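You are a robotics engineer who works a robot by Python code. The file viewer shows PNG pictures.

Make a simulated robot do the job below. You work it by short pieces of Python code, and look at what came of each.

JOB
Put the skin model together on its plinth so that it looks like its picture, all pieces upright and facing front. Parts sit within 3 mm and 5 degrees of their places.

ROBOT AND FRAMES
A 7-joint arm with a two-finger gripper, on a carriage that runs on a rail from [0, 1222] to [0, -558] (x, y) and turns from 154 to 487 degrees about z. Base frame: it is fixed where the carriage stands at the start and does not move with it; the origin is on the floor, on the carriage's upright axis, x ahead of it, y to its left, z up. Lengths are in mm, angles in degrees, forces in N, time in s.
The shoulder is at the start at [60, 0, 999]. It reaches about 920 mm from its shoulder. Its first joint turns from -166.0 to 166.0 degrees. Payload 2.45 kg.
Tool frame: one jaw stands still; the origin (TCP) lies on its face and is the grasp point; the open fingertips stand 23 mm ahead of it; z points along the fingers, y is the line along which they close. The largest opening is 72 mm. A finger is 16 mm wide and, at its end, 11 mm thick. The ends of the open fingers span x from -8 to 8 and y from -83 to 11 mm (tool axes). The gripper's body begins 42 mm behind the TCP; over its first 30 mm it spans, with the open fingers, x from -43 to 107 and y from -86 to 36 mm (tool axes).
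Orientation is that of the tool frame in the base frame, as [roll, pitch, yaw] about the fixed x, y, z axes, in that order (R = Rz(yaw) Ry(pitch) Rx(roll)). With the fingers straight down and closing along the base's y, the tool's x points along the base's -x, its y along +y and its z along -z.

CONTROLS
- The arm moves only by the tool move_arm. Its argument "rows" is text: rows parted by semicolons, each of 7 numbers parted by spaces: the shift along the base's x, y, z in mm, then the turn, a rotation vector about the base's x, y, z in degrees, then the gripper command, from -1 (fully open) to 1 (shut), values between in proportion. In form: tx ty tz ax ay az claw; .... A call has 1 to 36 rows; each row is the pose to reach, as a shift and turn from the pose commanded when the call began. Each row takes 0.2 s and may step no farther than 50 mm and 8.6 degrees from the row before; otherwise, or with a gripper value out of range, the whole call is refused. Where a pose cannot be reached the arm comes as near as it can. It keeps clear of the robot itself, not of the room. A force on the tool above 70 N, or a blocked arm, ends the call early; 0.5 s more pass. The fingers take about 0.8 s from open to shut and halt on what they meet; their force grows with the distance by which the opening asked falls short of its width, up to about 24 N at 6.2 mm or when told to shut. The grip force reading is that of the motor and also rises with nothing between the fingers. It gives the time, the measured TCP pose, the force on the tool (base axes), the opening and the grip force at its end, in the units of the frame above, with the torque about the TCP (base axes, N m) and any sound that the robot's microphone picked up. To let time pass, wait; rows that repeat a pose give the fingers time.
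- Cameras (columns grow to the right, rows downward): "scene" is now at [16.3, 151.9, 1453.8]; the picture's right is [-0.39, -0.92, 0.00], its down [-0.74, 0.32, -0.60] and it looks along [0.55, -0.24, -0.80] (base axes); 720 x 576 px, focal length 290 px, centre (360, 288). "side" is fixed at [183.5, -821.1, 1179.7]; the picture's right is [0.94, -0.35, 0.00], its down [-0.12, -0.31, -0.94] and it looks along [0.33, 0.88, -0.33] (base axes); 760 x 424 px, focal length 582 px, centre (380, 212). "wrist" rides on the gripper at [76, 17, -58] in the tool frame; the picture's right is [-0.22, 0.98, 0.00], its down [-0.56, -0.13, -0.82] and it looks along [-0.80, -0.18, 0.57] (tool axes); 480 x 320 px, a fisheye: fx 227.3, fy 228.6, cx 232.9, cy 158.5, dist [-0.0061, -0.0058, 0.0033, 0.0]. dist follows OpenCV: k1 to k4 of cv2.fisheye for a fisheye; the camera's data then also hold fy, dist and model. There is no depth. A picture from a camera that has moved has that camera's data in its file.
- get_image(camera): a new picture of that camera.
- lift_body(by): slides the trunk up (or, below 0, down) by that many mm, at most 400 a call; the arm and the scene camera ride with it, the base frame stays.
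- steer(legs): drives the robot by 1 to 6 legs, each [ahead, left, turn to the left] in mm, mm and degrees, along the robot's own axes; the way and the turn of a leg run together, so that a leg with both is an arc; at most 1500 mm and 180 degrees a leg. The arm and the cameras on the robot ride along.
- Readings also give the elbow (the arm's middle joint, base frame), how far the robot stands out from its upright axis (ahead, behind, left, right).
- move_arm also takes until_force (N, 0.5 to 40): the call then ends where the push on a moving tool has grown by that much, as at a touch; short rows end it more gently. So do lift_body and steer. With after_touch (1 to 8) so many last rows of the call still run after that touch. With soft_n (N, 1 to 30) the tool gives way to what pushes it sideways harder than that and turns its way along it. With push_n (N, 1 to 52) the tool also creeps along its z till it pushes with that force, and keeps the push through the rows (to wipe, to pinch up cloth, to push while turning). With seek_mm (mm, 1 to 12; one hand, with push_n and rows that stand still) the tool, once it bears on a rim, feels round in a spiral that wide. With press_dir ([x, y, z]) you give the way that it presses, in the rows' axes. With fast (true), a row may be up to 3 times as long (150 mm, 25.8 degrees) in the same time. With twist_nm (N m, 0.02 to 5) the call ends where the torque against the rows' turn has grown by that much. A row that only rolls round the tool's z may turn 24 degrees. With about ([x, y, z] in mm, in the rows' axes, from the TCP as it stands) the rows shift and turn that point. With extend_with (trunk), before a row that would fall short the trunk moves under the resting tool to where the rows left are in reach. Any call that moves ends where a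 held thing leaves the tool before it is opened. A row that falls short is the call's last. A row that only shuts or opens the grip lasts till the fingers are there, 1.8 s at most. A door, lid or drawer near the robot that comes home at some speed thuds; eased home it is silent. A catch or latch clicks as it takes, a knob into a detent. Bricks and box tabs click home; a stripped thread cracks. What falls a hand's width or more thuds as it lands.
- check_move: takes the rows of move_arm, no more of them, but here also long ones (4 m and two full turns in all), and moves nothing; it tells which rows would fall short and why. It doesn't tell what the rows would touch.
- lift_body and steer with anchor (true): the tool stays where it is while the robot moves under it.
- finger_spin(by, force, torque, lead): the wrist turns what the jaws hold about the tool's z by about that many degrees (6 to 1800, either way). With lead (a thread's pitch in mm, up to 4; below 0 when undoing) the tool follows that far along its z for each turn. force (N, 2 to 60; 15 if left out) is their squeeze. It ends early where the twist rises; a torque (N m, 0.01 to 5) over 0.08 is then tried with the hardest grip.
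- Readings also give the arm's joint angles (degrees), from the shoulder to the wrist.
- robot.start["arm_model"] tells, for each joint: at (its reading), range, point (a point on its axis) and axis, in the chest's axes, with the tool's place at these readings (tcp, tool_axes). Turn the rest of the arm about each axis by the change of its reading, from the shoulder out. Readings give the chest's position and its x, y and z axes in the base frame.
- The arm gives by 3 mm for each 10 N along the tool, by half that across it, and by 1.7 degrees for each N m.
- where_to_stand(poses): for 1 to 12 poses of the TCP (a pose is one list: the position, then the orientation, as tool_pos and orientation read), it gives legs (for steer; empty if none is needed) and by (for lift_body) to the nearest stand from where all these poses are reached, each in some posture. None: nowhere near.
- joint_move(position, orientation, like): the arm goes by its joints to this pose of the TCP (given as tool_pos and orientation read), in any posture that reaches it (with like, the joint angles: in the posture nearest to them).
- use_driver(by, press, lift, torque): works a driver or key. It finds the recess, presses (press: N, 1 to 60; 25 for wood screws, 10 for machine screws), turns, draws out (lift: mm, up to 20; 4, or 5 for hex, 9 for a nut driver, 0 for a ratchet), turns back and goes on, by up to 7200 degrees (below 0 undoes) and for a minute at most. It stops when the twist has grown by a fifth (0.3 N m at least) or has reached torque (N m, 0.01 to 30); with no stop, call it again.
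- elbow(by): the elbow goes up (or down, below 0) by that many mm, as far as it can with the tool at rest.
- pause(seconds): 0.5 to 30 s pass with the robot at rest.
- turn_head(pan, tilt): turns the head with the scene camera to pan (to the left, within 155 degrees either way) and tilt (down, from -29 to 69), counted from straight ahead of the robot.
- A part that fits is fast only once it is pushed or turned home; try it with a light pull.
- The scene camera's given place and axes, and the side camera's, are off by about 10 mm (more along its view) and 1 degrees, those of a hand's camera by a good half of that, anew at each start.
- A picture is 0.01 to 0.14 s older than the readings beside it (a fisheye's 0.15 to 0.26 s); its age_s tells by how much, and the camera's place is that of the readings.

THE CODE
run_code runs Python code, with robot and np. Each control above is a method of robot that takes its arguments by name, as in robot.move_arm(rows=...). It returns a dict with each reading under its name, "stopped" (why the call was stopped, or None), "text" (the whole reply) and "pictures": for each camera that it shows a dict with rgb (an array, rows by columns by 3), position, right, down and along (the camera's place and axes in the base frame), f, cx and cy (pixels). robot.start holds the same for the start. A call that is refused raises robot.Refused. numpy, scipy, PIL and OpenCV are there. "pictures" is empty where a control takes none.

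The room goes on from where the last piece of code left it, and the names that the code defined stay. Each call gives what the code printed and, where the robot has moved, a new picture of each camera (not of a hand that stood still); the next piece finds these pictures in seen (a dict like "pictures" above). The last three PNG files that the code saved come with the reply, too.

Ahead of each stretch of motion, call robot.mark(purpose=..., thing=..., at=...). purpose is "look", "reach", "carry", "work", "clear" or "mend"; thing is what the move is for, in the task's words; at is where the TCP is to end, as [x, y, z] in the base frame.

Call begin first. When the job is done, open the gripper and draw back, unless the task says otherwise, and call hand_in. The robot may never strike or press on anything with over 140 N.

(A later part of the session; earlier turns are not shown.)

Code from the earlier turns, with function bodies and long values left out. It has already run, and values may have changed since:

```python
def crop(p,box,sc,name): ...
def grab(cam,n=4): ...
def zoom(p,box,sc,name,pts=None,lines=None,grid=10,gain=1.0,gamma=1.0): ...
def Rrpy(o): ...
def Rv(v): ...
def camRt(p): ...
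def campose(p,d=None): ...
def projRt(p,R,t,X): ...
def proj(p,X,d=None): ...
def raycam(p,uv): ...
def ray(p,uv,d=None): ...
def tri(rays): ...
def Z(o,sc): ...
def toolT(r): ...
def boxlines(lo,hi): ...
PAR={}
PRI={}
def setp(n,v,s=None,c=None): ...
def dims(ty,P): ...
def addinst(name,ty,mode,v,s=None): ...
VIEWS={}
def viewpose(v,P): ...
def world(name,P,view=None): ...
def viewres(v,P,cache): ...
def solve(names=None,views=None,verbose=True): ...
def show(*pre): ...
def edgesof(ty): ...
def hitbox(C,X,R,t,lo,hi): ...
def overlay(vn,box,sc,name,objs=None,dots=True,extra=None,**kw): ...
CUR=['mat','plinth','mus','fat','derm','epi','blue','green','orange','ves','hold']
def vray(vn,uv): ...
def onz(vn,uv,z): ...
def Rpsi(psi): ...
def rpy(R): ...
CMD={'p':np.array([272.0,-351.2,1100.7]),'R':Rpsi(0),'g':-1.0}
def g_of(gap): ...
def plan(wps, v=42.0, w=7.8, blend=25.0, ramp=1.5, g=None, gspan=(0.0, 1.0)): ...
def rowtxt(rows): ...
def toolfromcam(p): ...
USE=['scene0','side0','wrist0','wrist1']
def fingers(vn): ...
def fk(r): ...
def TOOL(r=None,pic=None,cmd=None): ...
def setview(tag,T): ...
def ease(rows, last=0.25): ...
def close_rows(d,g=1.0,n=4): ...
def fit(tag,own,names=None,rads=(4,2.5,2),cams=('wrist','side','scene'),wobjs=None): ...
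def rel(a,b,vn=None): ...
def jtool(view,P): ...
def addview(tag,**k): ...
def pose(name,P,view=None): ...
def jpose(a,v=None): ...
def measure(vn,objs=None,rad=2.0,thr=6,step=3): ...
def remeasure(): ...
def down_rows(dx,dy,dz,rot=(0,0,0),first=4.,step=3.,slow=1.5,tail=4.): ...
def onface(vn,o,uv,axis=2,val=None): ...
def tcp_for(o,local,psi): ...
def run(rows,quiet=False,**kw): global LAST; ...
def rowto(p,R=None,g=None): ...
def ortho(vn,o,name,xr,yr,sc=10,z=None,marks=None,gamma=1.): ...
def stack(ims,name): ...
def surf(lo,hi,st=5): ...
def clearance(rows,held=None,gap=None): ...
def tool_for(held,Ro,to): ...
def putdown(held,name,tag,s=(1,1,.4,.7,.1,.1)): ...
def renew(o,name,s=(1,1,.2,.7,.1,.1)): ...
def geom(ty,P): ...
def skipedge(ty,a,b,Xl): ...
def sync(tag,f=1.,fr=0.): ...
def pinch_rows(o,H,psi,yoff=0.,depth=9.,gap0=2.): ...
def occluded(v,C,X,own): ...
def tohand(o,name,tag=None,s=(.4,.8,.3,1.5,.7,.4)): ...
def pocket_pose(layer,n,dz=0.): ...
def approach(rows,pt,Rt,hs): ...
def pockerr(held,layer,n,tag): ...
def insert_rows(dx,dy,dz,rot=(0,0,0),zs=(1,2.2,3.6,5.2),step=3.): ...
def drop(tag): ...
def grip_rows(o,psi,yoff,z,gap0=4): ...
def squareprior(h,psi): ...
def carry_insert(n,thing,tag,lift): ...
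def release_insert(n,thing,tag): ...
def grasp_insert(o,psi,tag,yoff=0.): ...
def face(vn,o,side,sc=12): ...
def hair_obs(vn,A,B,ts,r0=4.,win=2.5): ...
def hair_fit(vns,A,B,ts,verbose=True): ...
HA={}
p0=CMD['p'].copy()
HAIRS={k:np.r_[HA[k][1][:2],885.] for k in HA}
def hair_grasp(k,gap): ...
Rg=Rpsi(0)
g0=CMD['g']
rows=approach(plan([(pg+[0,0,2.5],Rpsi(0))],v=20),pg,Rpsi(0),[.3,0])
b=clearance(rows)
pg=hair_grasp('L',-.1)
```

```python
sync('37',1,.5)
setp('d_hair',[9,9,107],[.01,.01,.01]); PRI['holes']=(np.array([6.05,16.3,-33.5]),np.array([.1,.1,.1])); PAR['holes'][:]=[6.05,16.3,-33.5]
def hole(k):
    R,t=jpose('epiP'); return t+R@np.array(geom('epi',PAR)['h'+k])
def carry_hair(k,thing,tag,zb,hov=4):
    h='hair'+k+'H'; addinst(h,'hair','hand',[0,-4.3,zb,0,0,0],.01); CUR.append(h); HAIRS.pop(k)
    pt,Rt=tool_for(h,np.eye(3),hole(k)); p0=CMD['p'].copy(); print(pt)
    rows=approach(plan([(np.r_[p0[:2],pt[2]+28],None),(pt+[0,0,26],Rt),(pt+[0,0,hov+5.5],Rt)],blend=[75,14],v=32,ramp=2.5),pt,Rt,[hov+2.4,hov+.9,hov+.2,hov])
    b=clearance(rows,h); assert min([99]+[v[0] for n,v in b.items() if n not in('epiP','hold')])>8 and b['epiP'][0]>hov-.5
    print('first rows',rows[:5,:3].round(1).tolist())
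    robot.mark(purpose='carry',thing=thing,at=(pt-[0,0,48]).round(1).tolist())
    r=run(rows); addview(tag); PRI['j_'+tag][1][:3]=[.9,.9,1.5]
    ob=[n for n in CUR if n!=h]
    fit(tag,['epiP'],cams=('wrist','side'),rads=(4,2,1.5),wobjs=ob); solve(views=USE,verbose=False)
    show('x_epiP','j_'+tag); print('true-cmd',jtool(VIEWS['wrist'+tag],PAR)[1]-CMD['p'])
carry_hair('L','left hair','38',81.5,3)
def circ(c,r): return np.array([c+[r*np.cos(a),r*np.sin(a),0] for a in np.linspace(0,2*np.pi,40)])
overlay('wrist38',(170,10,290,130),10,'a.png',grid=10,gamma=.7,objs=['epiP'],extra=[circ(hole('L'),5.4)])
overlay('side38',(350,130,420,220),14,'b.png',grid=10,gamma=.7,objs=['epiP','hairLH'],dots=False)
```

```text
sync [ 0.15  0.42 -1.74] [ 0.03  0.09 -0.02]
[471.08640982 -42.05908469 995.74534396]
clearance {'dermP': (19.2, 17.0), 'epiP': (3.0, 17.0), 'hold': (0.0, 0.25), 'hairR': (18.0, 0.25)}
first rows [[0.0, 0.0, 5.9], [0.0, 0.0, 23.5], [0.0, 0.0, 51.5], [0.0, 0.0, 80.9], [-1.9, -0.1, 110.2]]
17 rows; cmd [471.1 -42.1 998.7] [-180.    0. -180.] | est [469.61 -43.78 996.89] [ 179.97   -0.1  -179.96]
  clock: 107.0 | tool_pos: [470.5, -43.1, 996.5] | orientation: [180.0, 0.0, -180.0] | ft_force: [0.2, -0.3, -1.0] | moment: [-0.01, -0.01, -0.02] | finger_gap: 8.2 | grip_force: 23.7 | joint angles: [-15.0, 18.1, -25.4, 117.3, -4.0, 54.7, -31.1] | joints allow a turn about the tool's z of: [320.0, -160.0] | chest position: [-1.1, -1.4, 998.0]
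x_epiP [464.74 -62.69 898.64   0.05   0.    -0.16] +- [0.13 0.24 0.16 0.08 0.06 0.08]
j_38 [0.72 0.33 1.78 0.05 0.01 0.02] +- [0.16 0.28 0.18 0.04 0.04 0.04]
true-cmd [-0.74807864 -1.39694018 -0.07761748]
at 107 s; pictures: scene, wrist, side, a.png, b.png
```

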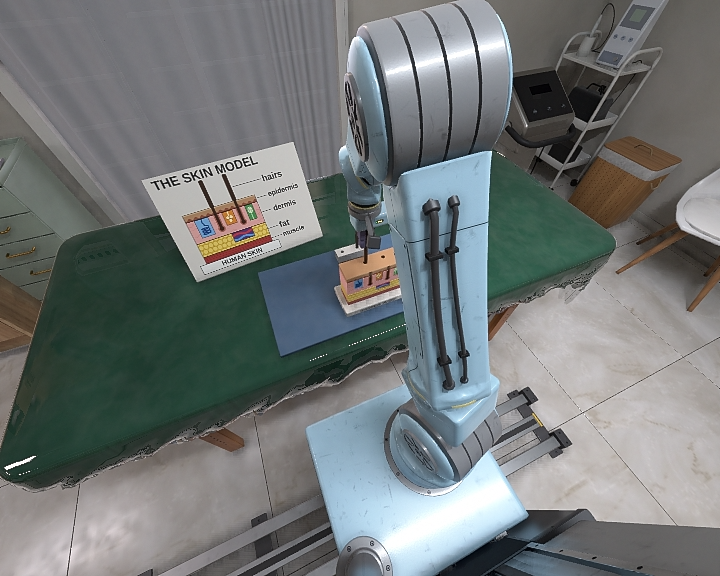

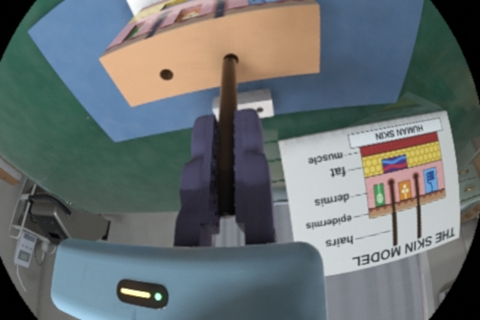

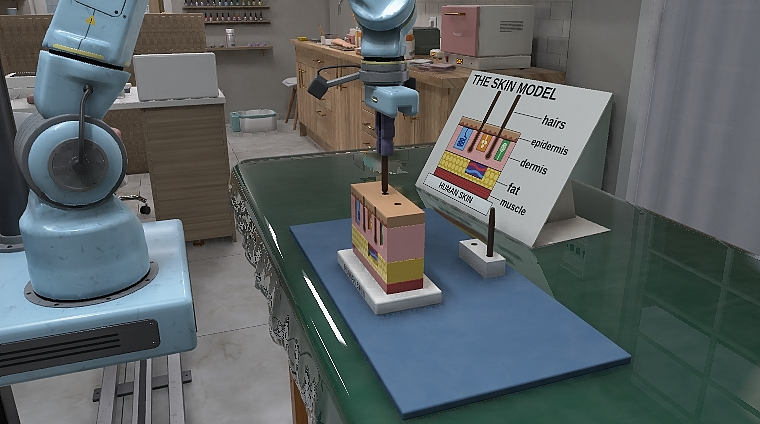

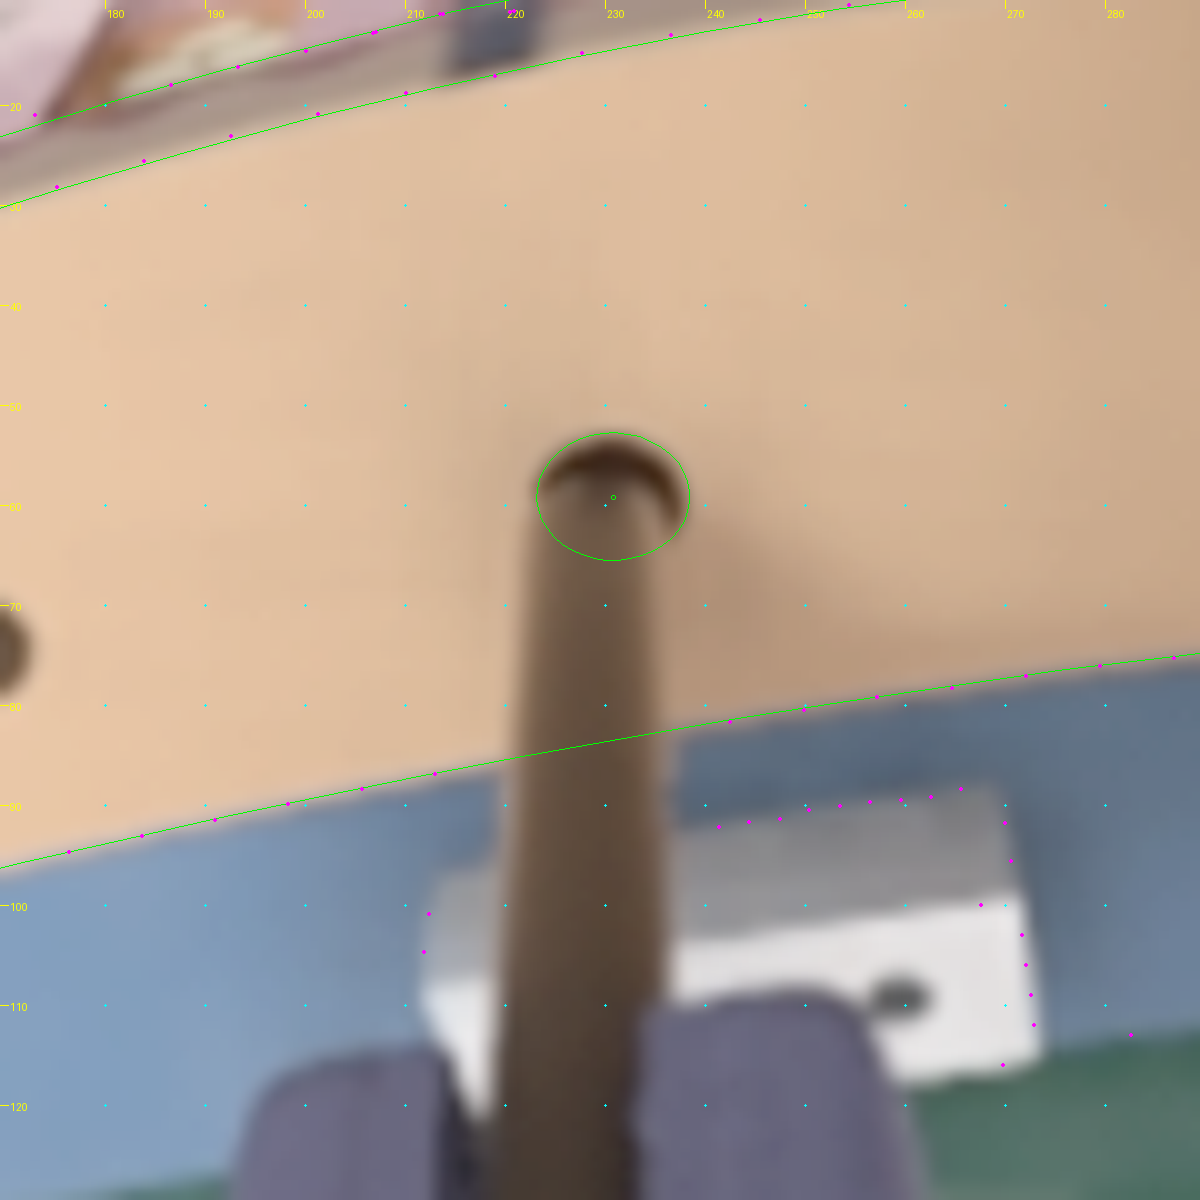

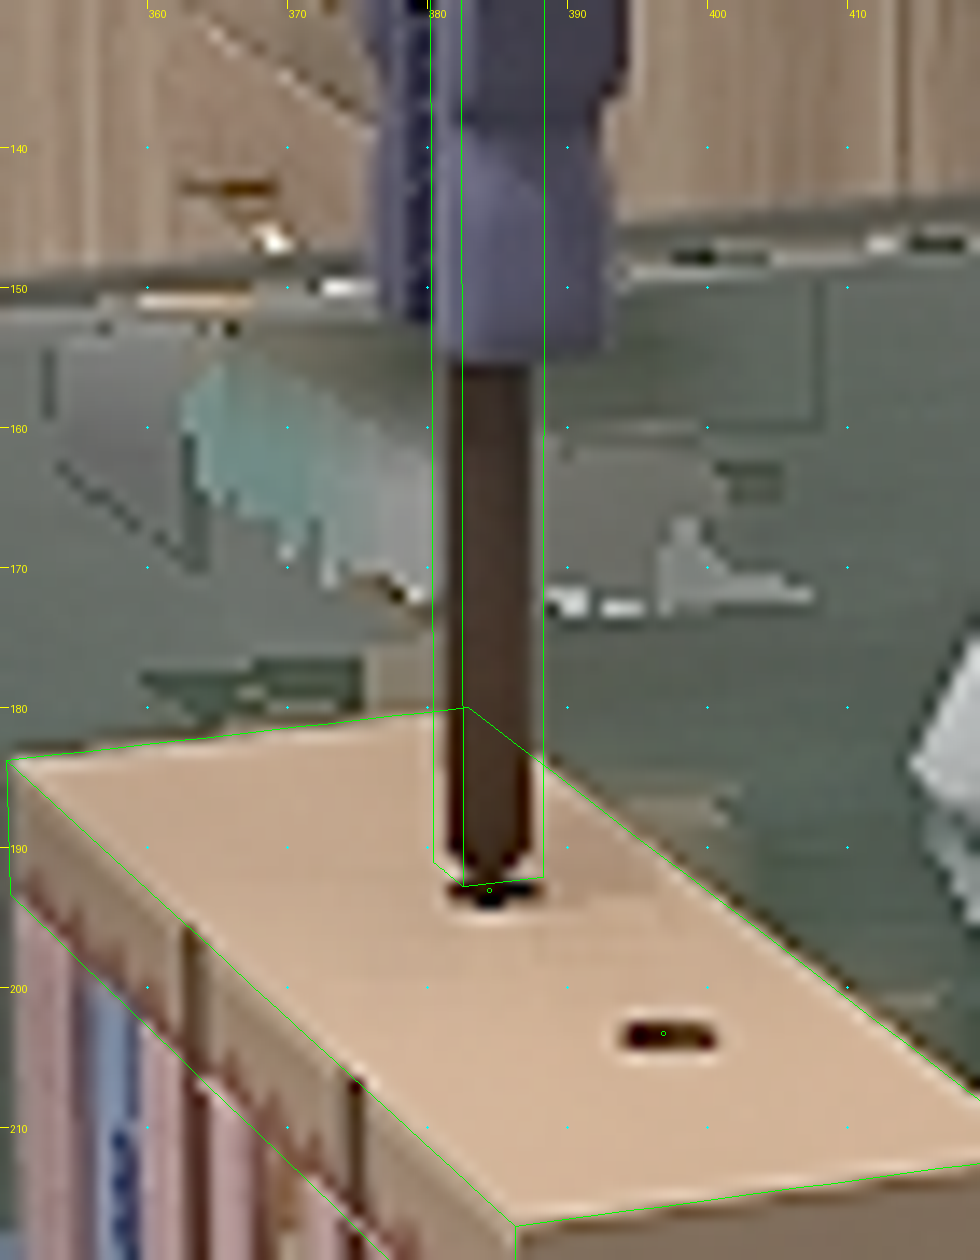

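```python
def hair_err(k,tag):
    h='hair'+k+'H'; R,t=jpose(h,VIEWS['wrist'+tag]); c=hole(k)
    print('model off',(t-c).round(2))
    for cam in('wrist','side'): print(cam,[(int(o[0]),round(float(o[5]),1),round(float(o[3]),1)) for o in hair_obs(cam+tag,t,t+R@[0,0,55],np.arange(8,50,6))])
    A,B=hair_fit(['wrist'+tag,'side'+tag],t,t+R@[0,0,55],np.arange(8,50,4),verbose=False); print('fit off bottom',(A-c).round(2),'at 55',(B-c).round(2)); return A-c,B-c
eA,eB=hair_err('L','38')
```

```text
model off [-0.54 -1.24  2.79]
wrist [(8, -0.5, 8.5), (14, -0.3, 8.6), (20, -0.2, 8.9), (26, -0.4, 8.6), (32, -0.2, 7.7), (38, 0.2, 8.8), (44, 0.1, 9.5)]
side [(8, -0.1, 9.0), (14, 0.2, 9.2), (20, 0.1, 9.0), (26, 0.0, 8.7), (32, 0.1, 9.6), (38, 0.1, 9.3), (44, 0.1, 9.3)]
fit off bottom [-0.81 -1.73  2.79] at 55 [-0.46 -1.08 57.79]
at 107 s; pictures: none, as the robot has not moved
```

```python
def hair_rows(dx,dy,rot=(0,0,0)):
    zs=[1,2.5,4.5,7.5,12,16.5,21,25.5,30,34.5,39,43.5,47,49.5,51.5,53,54.5,56,57.5]
    return [[dx,dy,-z,*rot,CMD['g']] for z in zs]
z0=CMD['p'][2]
r=run(hair_rows(.65,1.5),until_force=4.5); print('down',z0-CMD['p'][2]); addview('39'); PRI['j_39'][1][:3]=[.9,.9,1.5]
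fit('39',[],cams=('wrist',),rads=(4,2,1.5),wobjs=[n for n in CUR if n!='hairLH']); print(jtool(VIEWS['wrist39'],PAR)[1], jpose('hairLH',VIEWS['wrist39'])[1]-hole('L'))
zoom(VIEWS['side39'],(335,130,435,240),11,'b.png',grid=0,gamma=.7);
```

```text
19 rows; cmd [471.7 -40.6 944.2] [-180.    0. -180.] | est [470.05 -41.82 944.19] [ 179.98   -0.06 -180.  ]
  clock: 111.2 | tool_pos: [470.8, -41.4, 944.5] | orientation: [180.0, 0.0, 179.9] | ft_force: [-0.4, -0.3, 0.7] | moment: [0.01, -0.02, 0.0] | finger_gap: 8.2 | grip_force: 23.9 | joint angles: [-12.8, 23.3, -22.9, 120.9, 2.7, 44.7, -31.4] | joints allow a turn about the tool's z of: [320.0, -200.0] | chest position: [-1.1, -1.4, 998.0] | stopped in row 18: the force on the tool changed by as much as was asked; the commanded pose now lies on the row's line, as far along as the tool got
down 54.561224489795904
[471.04243489 -42.701542   945.45389879] [  0.23411683  -0.43740574 -50.42442107]
at 111 s; pictures: scene, wrist, side, b.png
```

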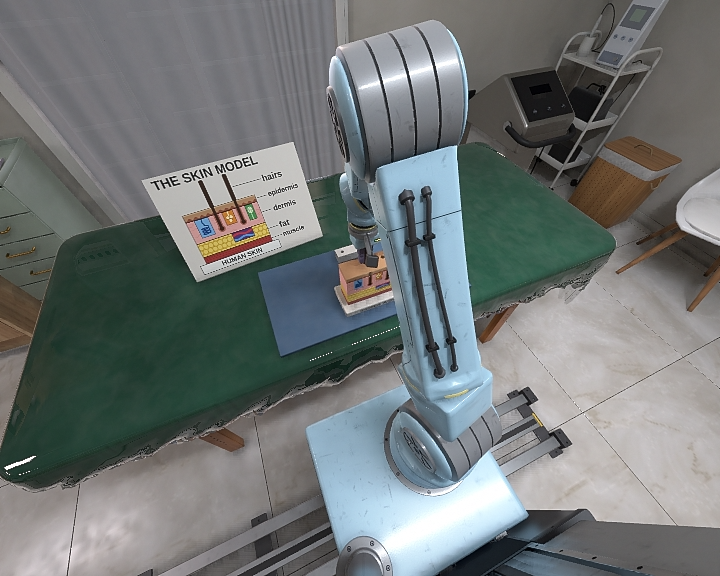

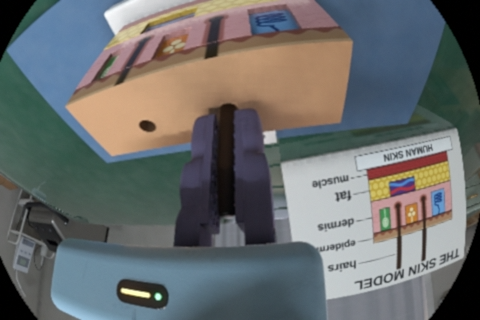

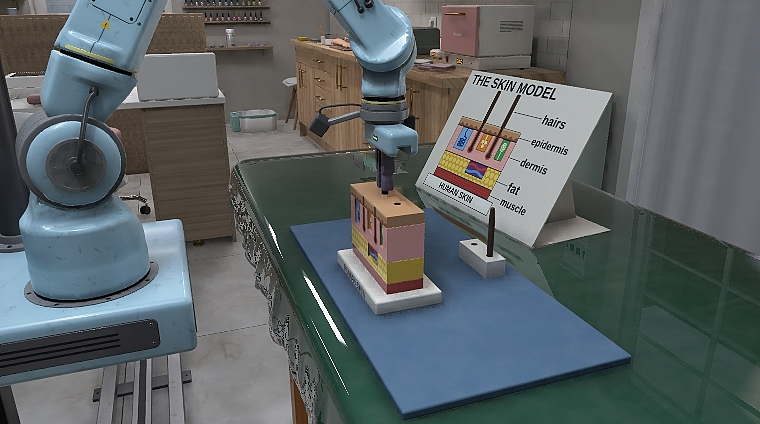

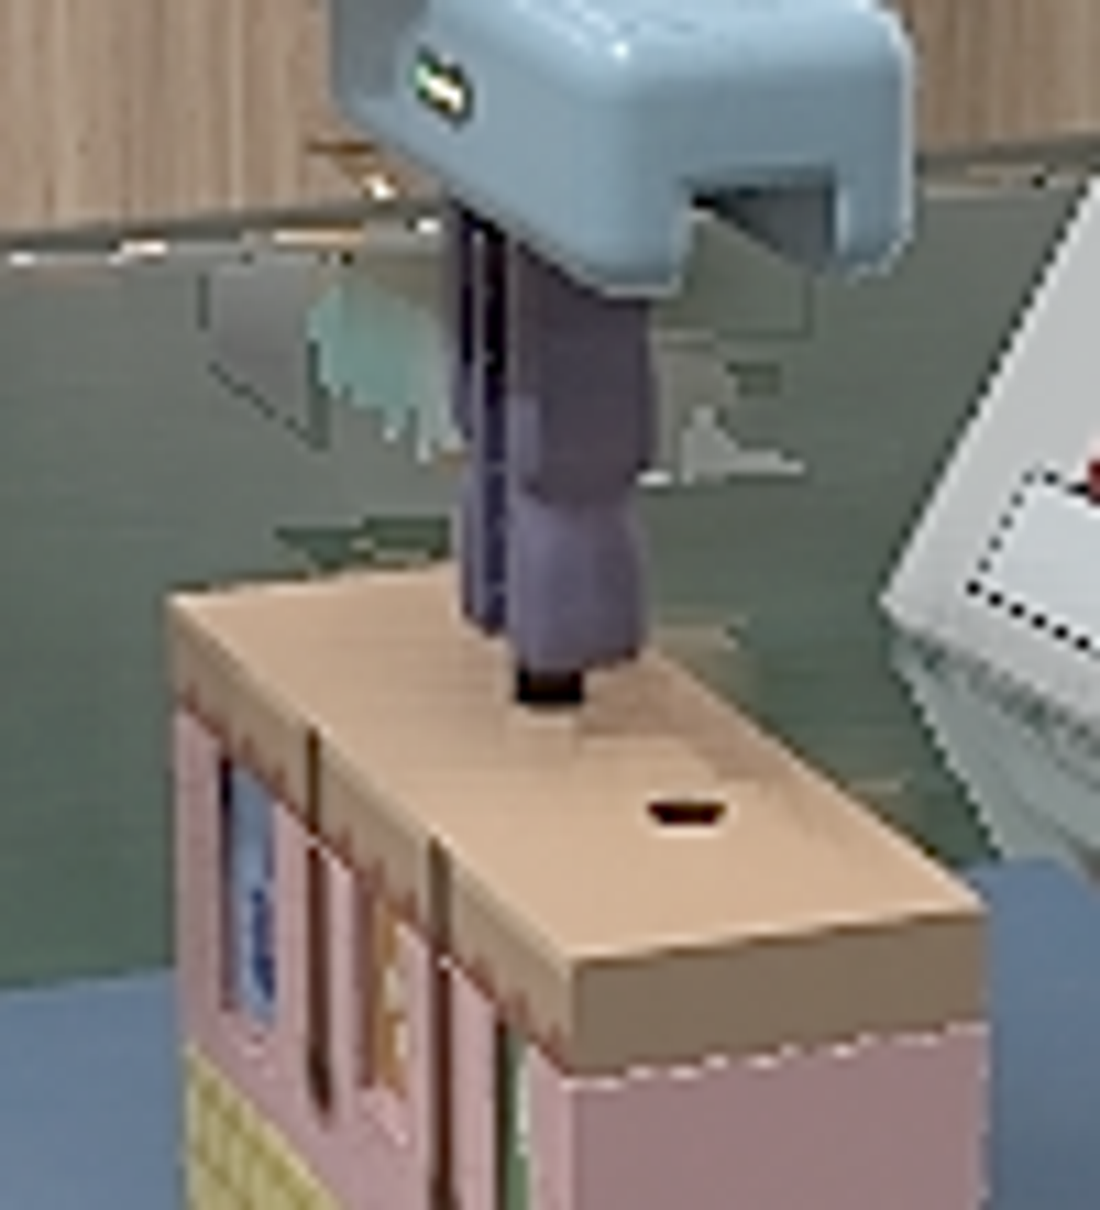

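```python
CMD['p']=CMD['p']+[-.5,-1.3,.3]; p0=CMD['p'].copy()
CUR.remove('hairLH'); HAIRS['Lin']=hole('L')+[0,0,57.]
pg=hair_grasp('R',3.5); Rg=Rpsi(0)
g0=CMD['g']; CMD['g']=g_of(22)
rows=approach(plan([(p0+[0,5,4],None),(p0+[0,5,82],None),(np.r_[pg[:2],p0[2]+62],Rg),(pg+[0,0,61],None)],blend=[2,22,45]),pg,Rg,[57.5,56.3,56])
b=clearance(rows); CMD['g']=g0
assert min(v[0] for k,v in b.items() if k not in('hairLin','epiP'))>7
print(rows[:6,:3].round(1).tolist())
robot.mark(purpose='clear',thing='left hair',at=(p0+[0,5,65]).round(1).tolist())
r=run([[0,0,0,0,0,0,g_of(22)]],quiet=True)
robot.mark(purpose='reach',thing='right hair',at=pg.round(1).tolist())
r=run(rows); addview('40'); PRI['j_40'][1][:3]=[1.2,1.2,1.5]
fit('40',[],cams=('wrist',),rads=(4,2,1.5)); show('j_40'); print(jtool(VIEWS['wrist40'],PAR)[1]-CMD['p'])
print([(int(o[0]),round(float(o[5]),1),round(float(o[3]),1)) for o in hair_obs('wrist40',*HA['R'],[8,20,32,44,56])])
overlay('wrist40',(100,0,400,240),4.5,'a.png',grid=0,gamma=.8,extra=[np.linspace(*HA['R'],10)])
```

```text
clearance {'dermP': (26.4, 0.25), 'epiP': (10.0, 0.25), 'hairR': (8.7, 12.0), 'hairLin': (1.8, 0.25)}
[[0.0, 5.0, 11.7], [0.0, 5.0, 49.9], [18.2, 0.0, 79.6], [58.1, -10.8, 74.7], [98.0, -21.7, 69.7], [137.2, -32.3, 61.4]]
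12 rows; cmd [630.8 -80.3 916. ] [180.   0. 180.] | est [630.56 -78.8  916.15] [ 179.96   -0.05 -179.96]
  clock: 114.2 | tool_pos: [629.9, -78.7, 916.9] | orientation: [180.0, 0.0, -180.0] | ft_force: [-0.2, 0.1, 1.1] | moment: [-0.03, 0.01, -0.01] | finger_gap: 22.4 | grip_force: 0.1 | joint angles: [-4.9, 43.8, -20.7, 87.1, 1.4, 61.4, -38.2] | joints allow a turn about the tool's z of: [300.0, -170.0] | chest position: [0.2, 0.2, 998.3]
j_40 [ 0.24 -0.6   2.3  -0.02  0.   -0.01] +- [0.32 0.34 0.47 0.05 0.05 0.05]
[0.0998087  0.36189908 2.39833023]
[(8, -0.5, 8.7), (20, -0.4, 9.3), (32, -0.6, 8.9), (44, -0.5, 8.2), (56, -0.3, 8.0)]
at 114 s; pictures: scene, wrist, side, a.png
```

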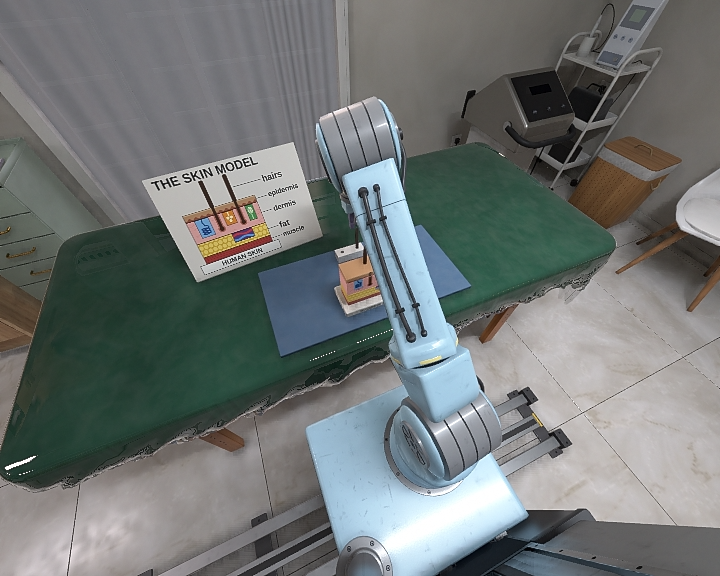

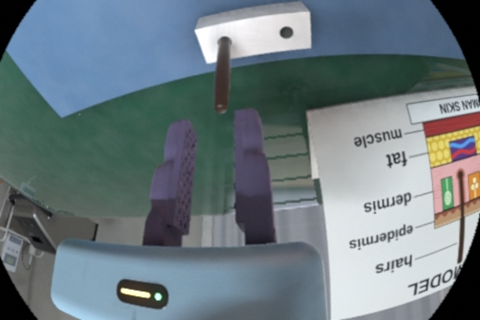

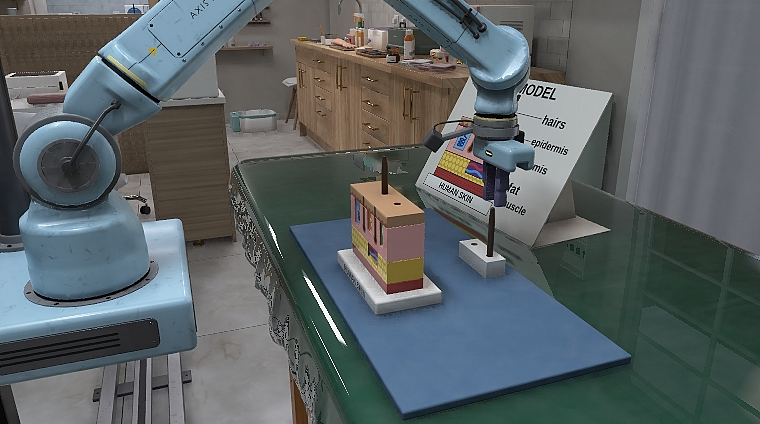

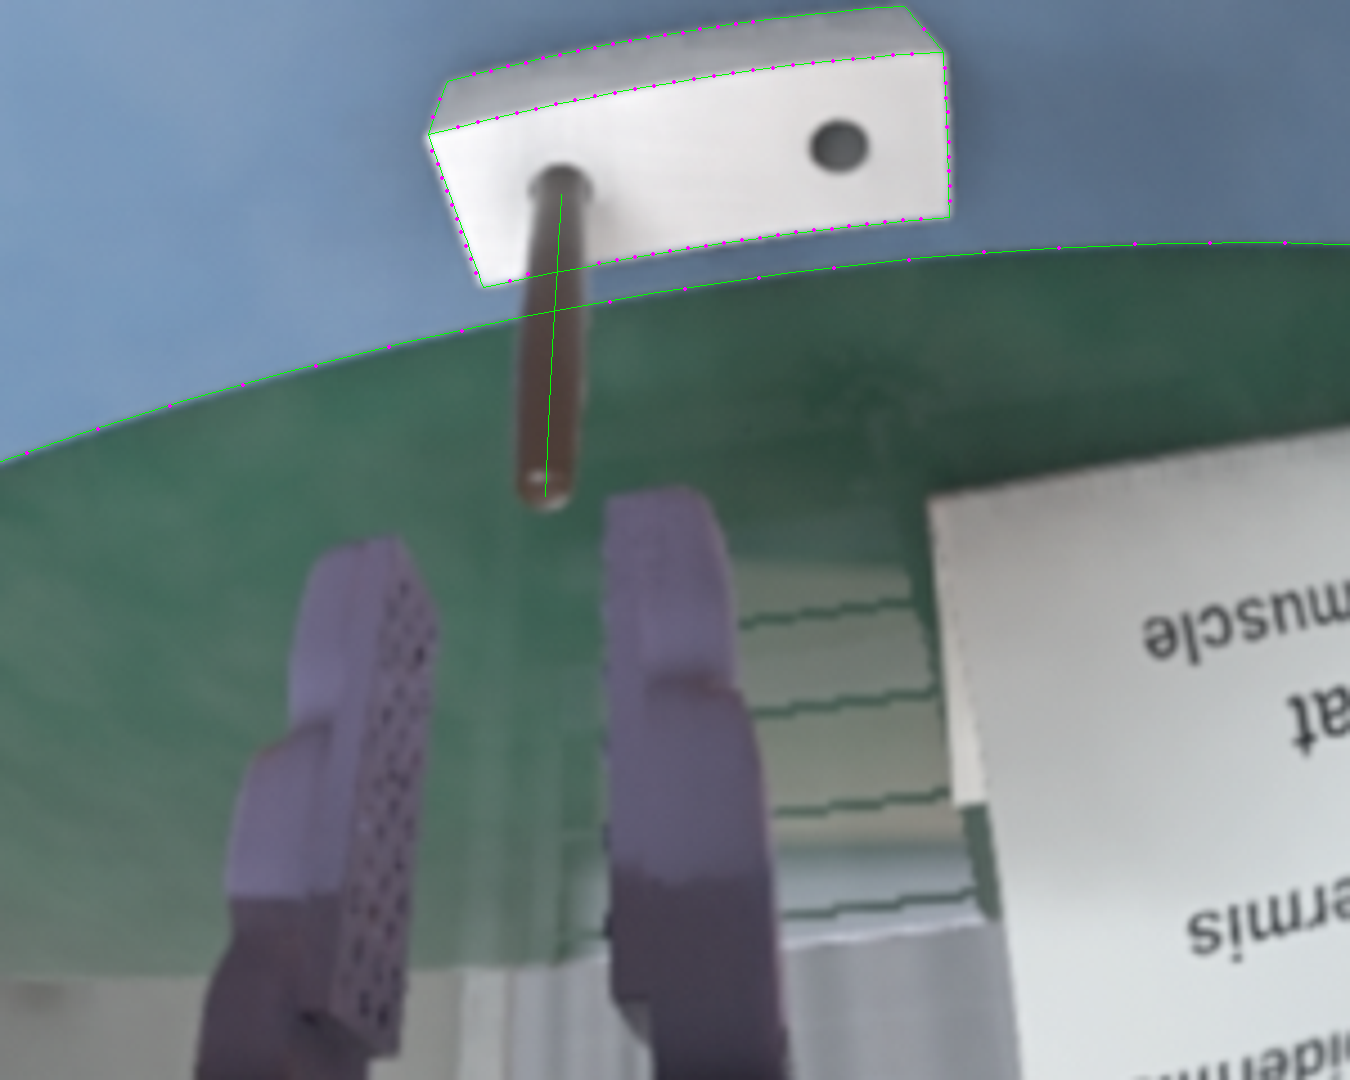

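```python
CMD['p']=CMD['p']+[.1,.25,1.0]
HA['R']=(HA['R'][0]+[0,-.2,0],HA['R'][1]+[0,-.2,0])
pg=hair_grasp('R',-.1)
rows=np.vstack([plan([(pg+[0,2.2,1],Rpsi(0))],v=20),rowto(pg+[0,.5,0],Rpsi(0),g_of(16)),rowto(pg,Rpsi(0),g_of(12.2)),rowto(pg,Rpsi(0),1)])
b=clearance(rows[:-1])
r=run(rows); addview('41'); PRI['j_41'][1][:3]=[1.2,1.2,1.5]
fit('41',[],cams=('wrist',),rads=(4,2,1.5)); show('j_41'); print(jtool(VIEWS['wrist41'],PAR)[1]-CMD['p'])
print([(int(o[0]),round(float(o[5]),1),round(float(o[3]),1)) for o in hair_obs('wrist41',*HA['R'],[8,14,20])])
overlay('wrist41',(140,40,340,260),5,'a.png',grid=0,gamma=.8,extra=[np.linspace(*HA['R'],10)])
```

```text
clearance {'hairR': (0.0, 6.25)}
8 rows; cmd [630.8 -84.1 860. ] [180.   0. 180.] | est [631.17 -83.02 858.3 ] [-179.92   -0.07  179.95]
  clock: 116.4 | tool_pos: [631.2, -83.2, 859.0] | orientation: [-179.9, 0.0, 179.9] | ft_force: [-0.9, -1.0, 0.3] | moment: [-0.09, -0.01, -0.03] | finger_gap: 8.4 | grip_force: 24.5 | joint angles: [-3.4, 48.7, -18.8, 88.6, 5.3, 53.7, -37.3] | joints allow a turn about the tool's z of: [300.0, -180.0] | chest position: [0.2, 0.1, 998.3]
j_41 [ 0.21 -0.1   1.38 -0.01 -0.   -0.  ] +- [0.32 0.28 0.36 0.05 0.05 0.05]
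[ 0.61107891  0.9634634  -0.31508103]
[(8, 0.7, 8.9), (14, 0.8, 9.1), (20, 1.5, 9.7)]
at 116 s; pictures: scene, wrist, side, a.png
```

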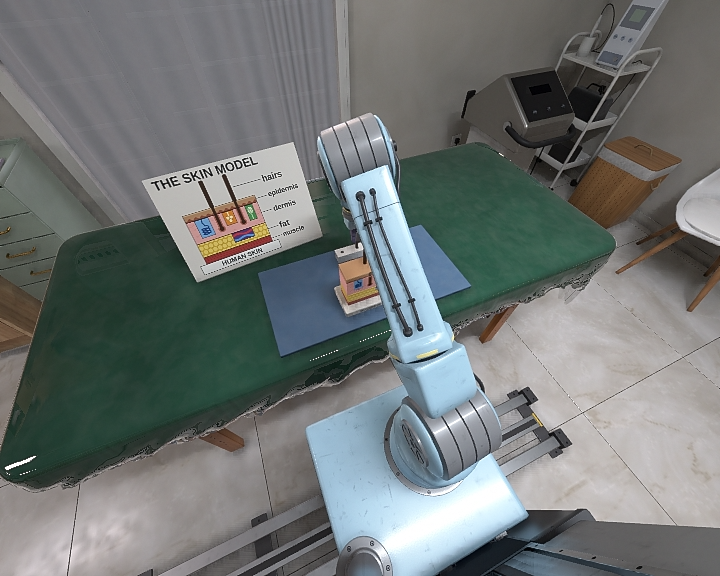

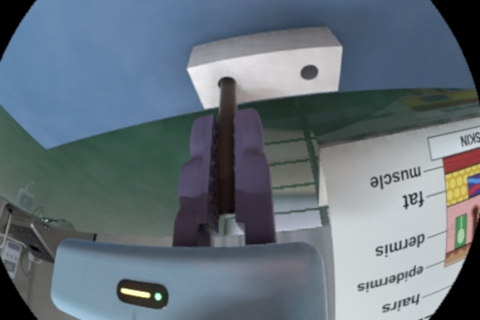

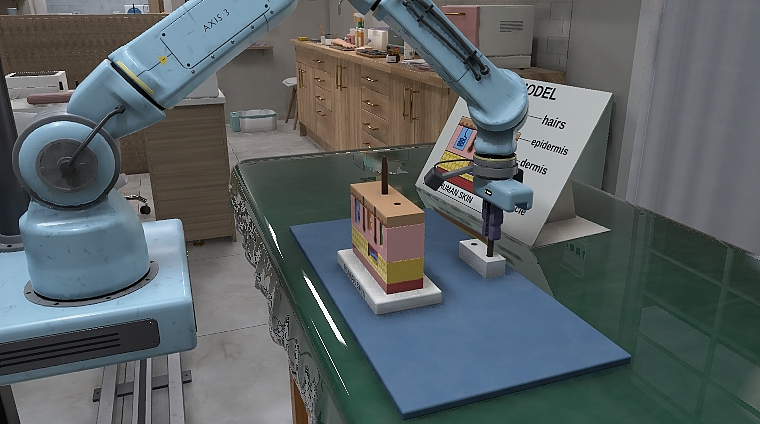

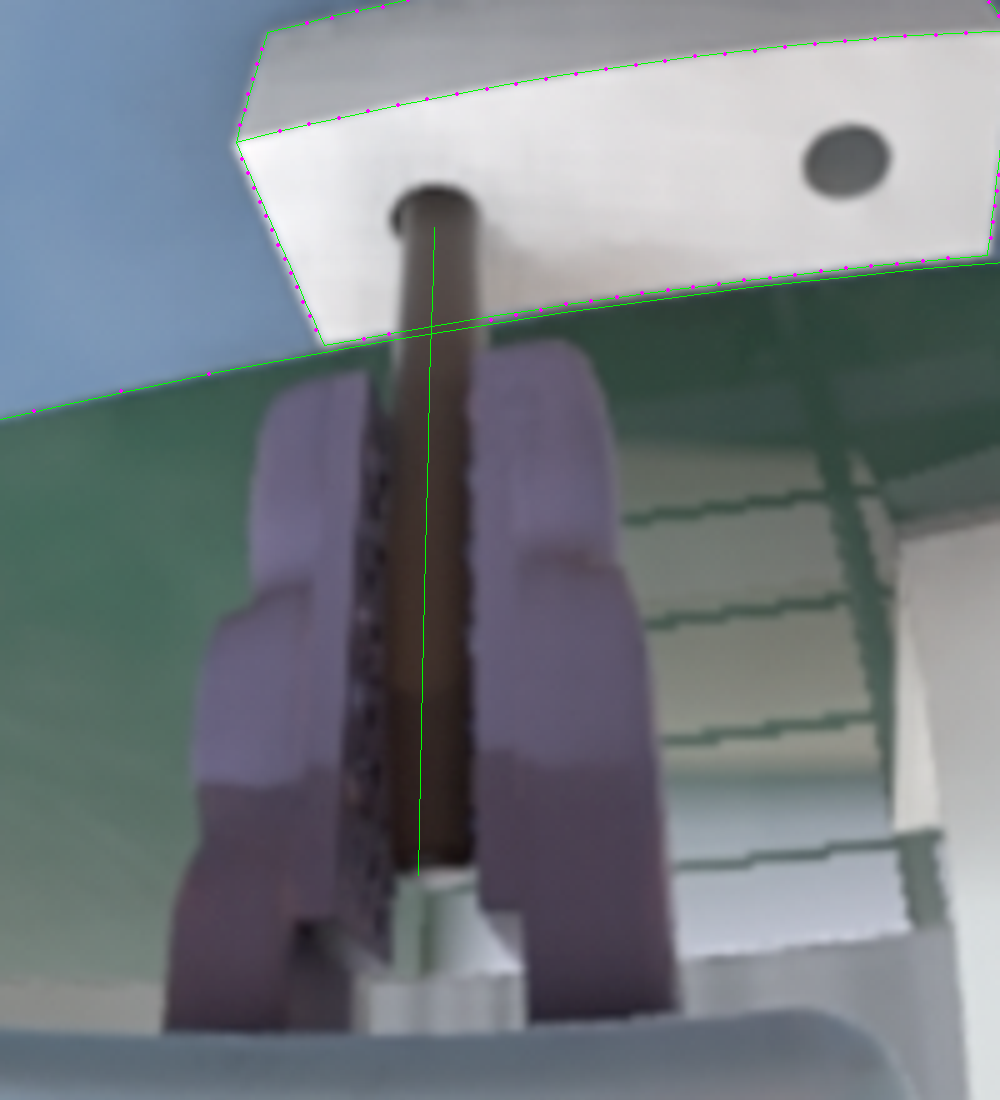

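```python
CMD['p']=CMD['p']+[.3,.2,-.3]
def carry_hair2(k,thing,tag,zb,hov=3):
    h='hair'+k+'H'; addinst(h,'hair','hand',[0.3,-4.4,zb,0,0,0],.01); CUR.append(h); HAIRS.pop(k)
    pt,Rt=tool_for(h,np.eye(3),hole(k)); p0=CMD['p']+[-.3,-1.1,0]; print(pt)
    rows=approach(plan([(p0+[0,0,.5],None),(np.r_[p0[:2],pt[2]+28],None),(pt+[0,0,26],Rt),(pt+[0,0,hov+5.5],Rt)],blend=[.3,75,14],v=32,ramp=3.5),pt,Rt,[hov+2.4,hov+.9,hov+.2,hov])
    rows=np.vstack([rowto(p0+[0,0,.7]),rows])
    b=clearance(rows,h); assert min([99]+[v[0] for n,v in b.items() if n not in('epiP','hold')])>8 and b['epiP'][0]>hov-.5
    robot.mark(purpose='carry',thing=thing,at=(pt-[0,0,50]).round(1).tolist())
    r=run(rows); addview(tag); PRI['j_'+tag][1][:3]=[.9,.9,1.5]
    ob=[n for n in CUR if n!=h]
    fit(tag,['epiP'],cams=('wrist','side'),rads=(4,2,1.5),wobjs=ob); solve(views=USE,verbose=False)
    show('x_epiP','j_'+tag); print('true-cmd',jtool(VIEWS['wrist'+tag],PAR)[1]-CMD['p'])
carry_hair2('R','right hair','42',81.6)
eA,eB=hair_err('R','42')
overlay('wrist42',(170,10,290,130),9,'a.png',grid=0,gamma=.7,objs=['epiP'],extra=[circ(hole('R'),5.4)])
overlay('side42',(350,130,520,290),7,'b.png',grid=0,gamma=.7,objs=['epiP','hairRH','hold'],dots=False)
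```

```text
[471.07620905 -91.79005233 995.96603756]
clearance {'dermP': (19.4, 19.0), 'epiP': (3.0, 19.0), 'hold': (0.0, 0.25)}
19 rows; cmd [471.1 -91.8 999. ] [180.   0. 180.] | est [471.34 -90.52 997.68] [ 179.97   -0.06 -179.99]
  clock: 120.3 | tool_pos: [470.9, -90.1, 997.5] | orientation: [180.0, 0.0, 179.9] | ft_force: [-0.1, 0.7, -0.5] | moment: [-0.01, -0.03, 0.01] | finger_gap: 8.4 | grip_force: 24.2 | joint angles: [-8.1, 19.0, -25.2, 115.7, -4.0, 55.5, -38.0] | joints allow a turn about the tool's z of: [330.0, -150.0] | chest position: [0.3, 0.2, 997.8]
x_epiP [464.67 -62.2  898.59   0.06   0.01  -0.2 ] +- [0.11 0.15 0.14 0.06 0.05 0.07]
j_42 [-0.41 -1.21  2.38  0.07  0.01  0.02] +- [0.15 0.19 0.17 0.04 0.04 0.04]
true-cmd [-0.15502516  0.06097459  1.09420297]
model off [-0.18 -0.3   4.16]
wrist [(8, -0.2, 8.6), (14, -0.1, 8.6), (20, 0.0, 8.9), (26, -0.2, 8.6), (32, 0.1, 8.5), (38, 0.1, 8.7), (44, 0.1, 9.1)]
side [(8, -0.1, 9.3), (14, 0.2, 8.5), (20, 0.2, 8.7), (26, 0.2, 8.5), (32, 0.3, 8.3), (38, 0.1, 8.7), (44, -0.1, 9.4)]
fit off bottom [-0.58 -0.42  4.16] at 55 [ 0.02 -0.17 59.16]
at 120 s; pictures: scene, wrist, side, a.png, b.png
```

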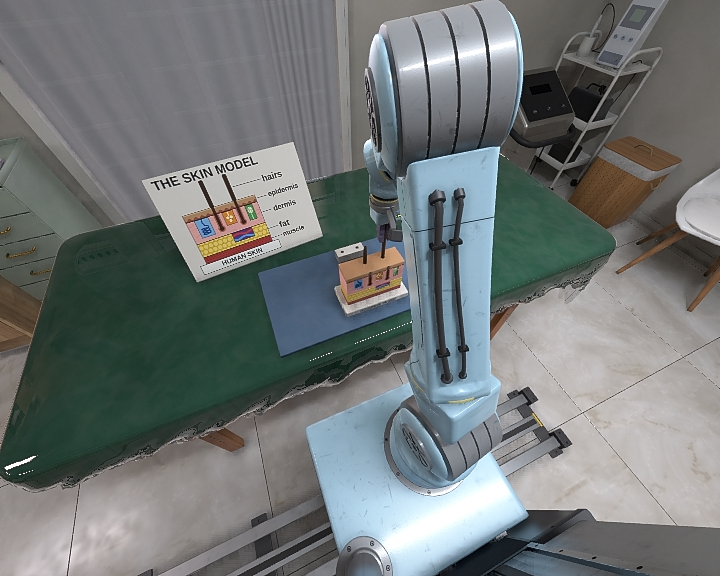

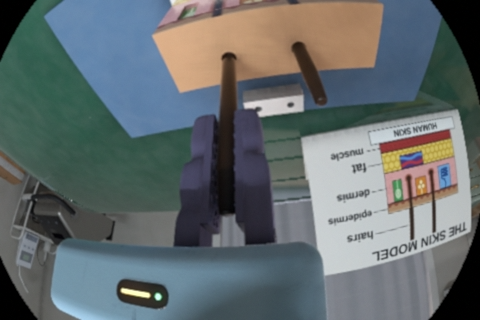

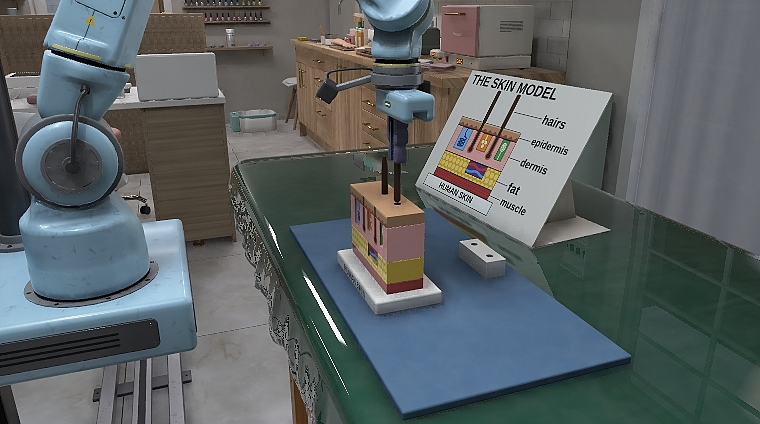

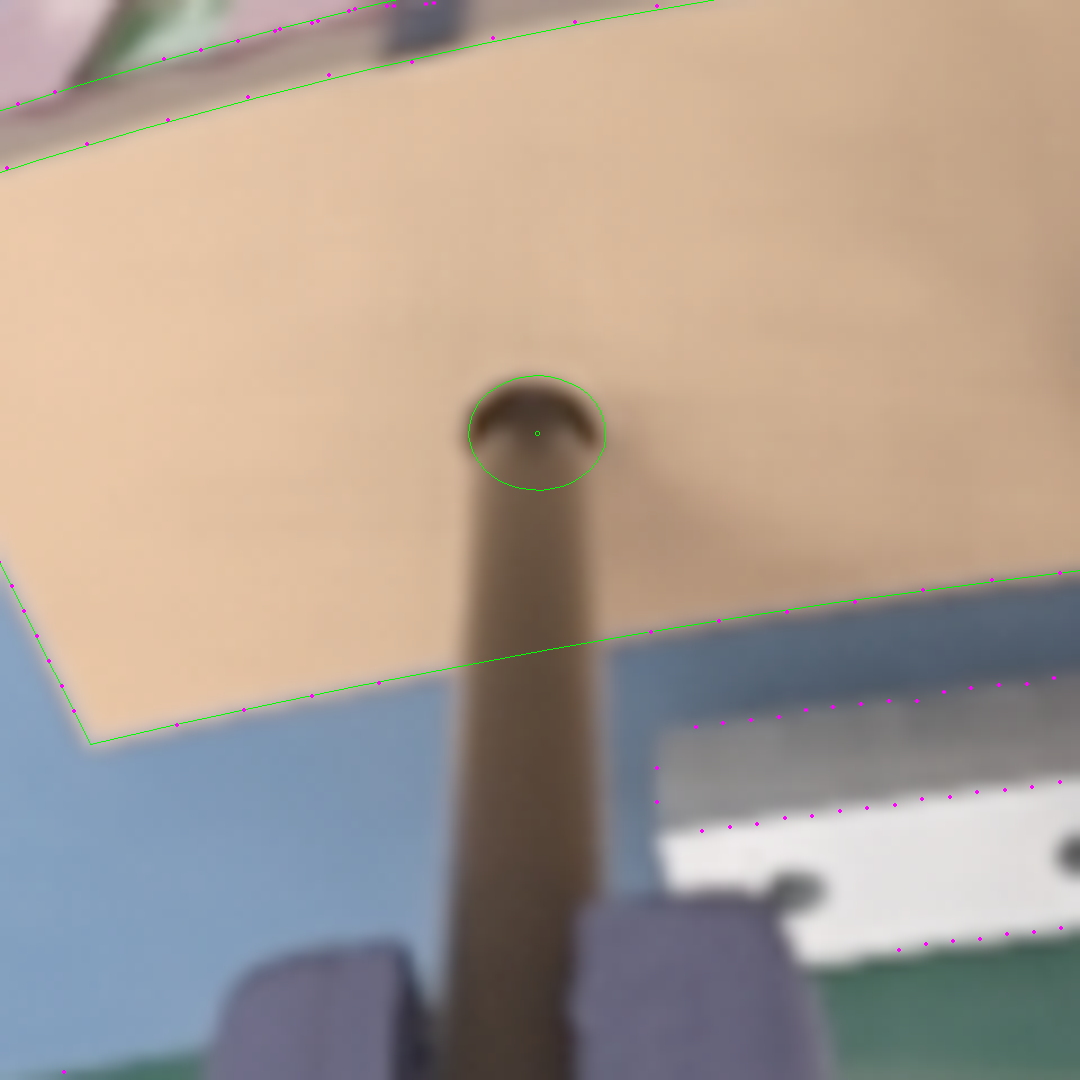

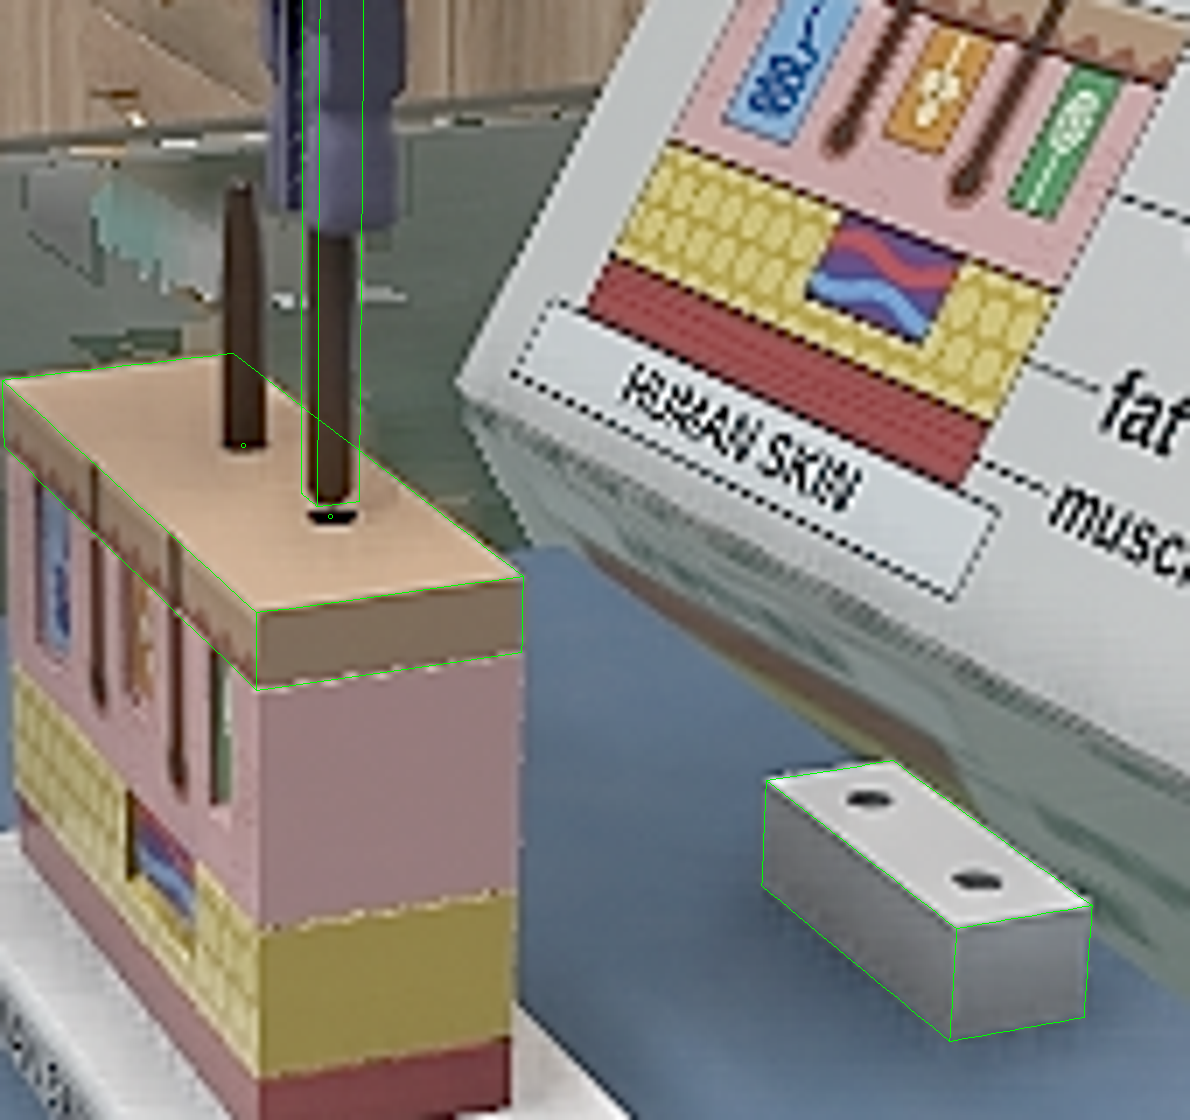

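```python
z0=CMD['p'][2]; rows=np.array(hair_rows(.25,.1)); rows[4:,2]-=1
b=clearance(rows,'hairRH'); assert b['hairLin'][0]>8
r=run(rows,until_force=4.5); print('down',z0-CMD['p'][2]); addview('43'); PRI['j_43'][1][:3]=[.9,.9,1.5]
fit('43',[],cams=('wrist',),rads=(4,2,1.5),wobjs=[n for n in CUR if n!='hairRH']); print(jtool(VIEWS['wrist43'],PAR)[1], jpose('hairRH',VIEWS['wrist43'])[1]-hole('R'))
zoom(VIEWS['side43'],(335,130,435,240),11,'b.png',grid=0,gamma=.7);
```

```text
clearance {'fatP': (11.2, 19.0), 'fatPpR': (1.6, 19.0), 'dermP': (0.0, 6.5), 'dermPpR': (20.4, 19.0), 'epiP': (0.0, 2.5), 'hairLin': (11.2, 19.0)}
19 rows; cmd [471.3 -91.7 945.3] [180.   0. 180.] | est [470.79 -90.32 945.26] [ 179.96   -0.02 -179.98]
  clock: 124.4 | tool_pos: [469.7, -90.8, 944.7] | orientation: [180.0, 0.0, 179.9] | ft_force: [0.1, -1.1, 0.8] | moment: [-0.04, -0.01, 0.04] | finger_gap: 8.4 | grip_force: 24.2 | joint angles: [-5.8, 24.0, -22.8, 119.4, 2.6, 45.6, -38.5] | joints allow a turn about the tool's z of: [330.0, -190.0] | chest position: [-0.1, 0.2, 998.4] | stopped in row 18: the force on the tool changed by as much as was asked; the commanded pose now lies on the row's line, as far along as the tool got
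down 53.693877551020364
[470.85000017 -92.1137713  946.04908491] [ -0.26928764  -0.70065184 -49.8497856 ]
at 124 s; pictures: scene, wrist, side, b.png
```

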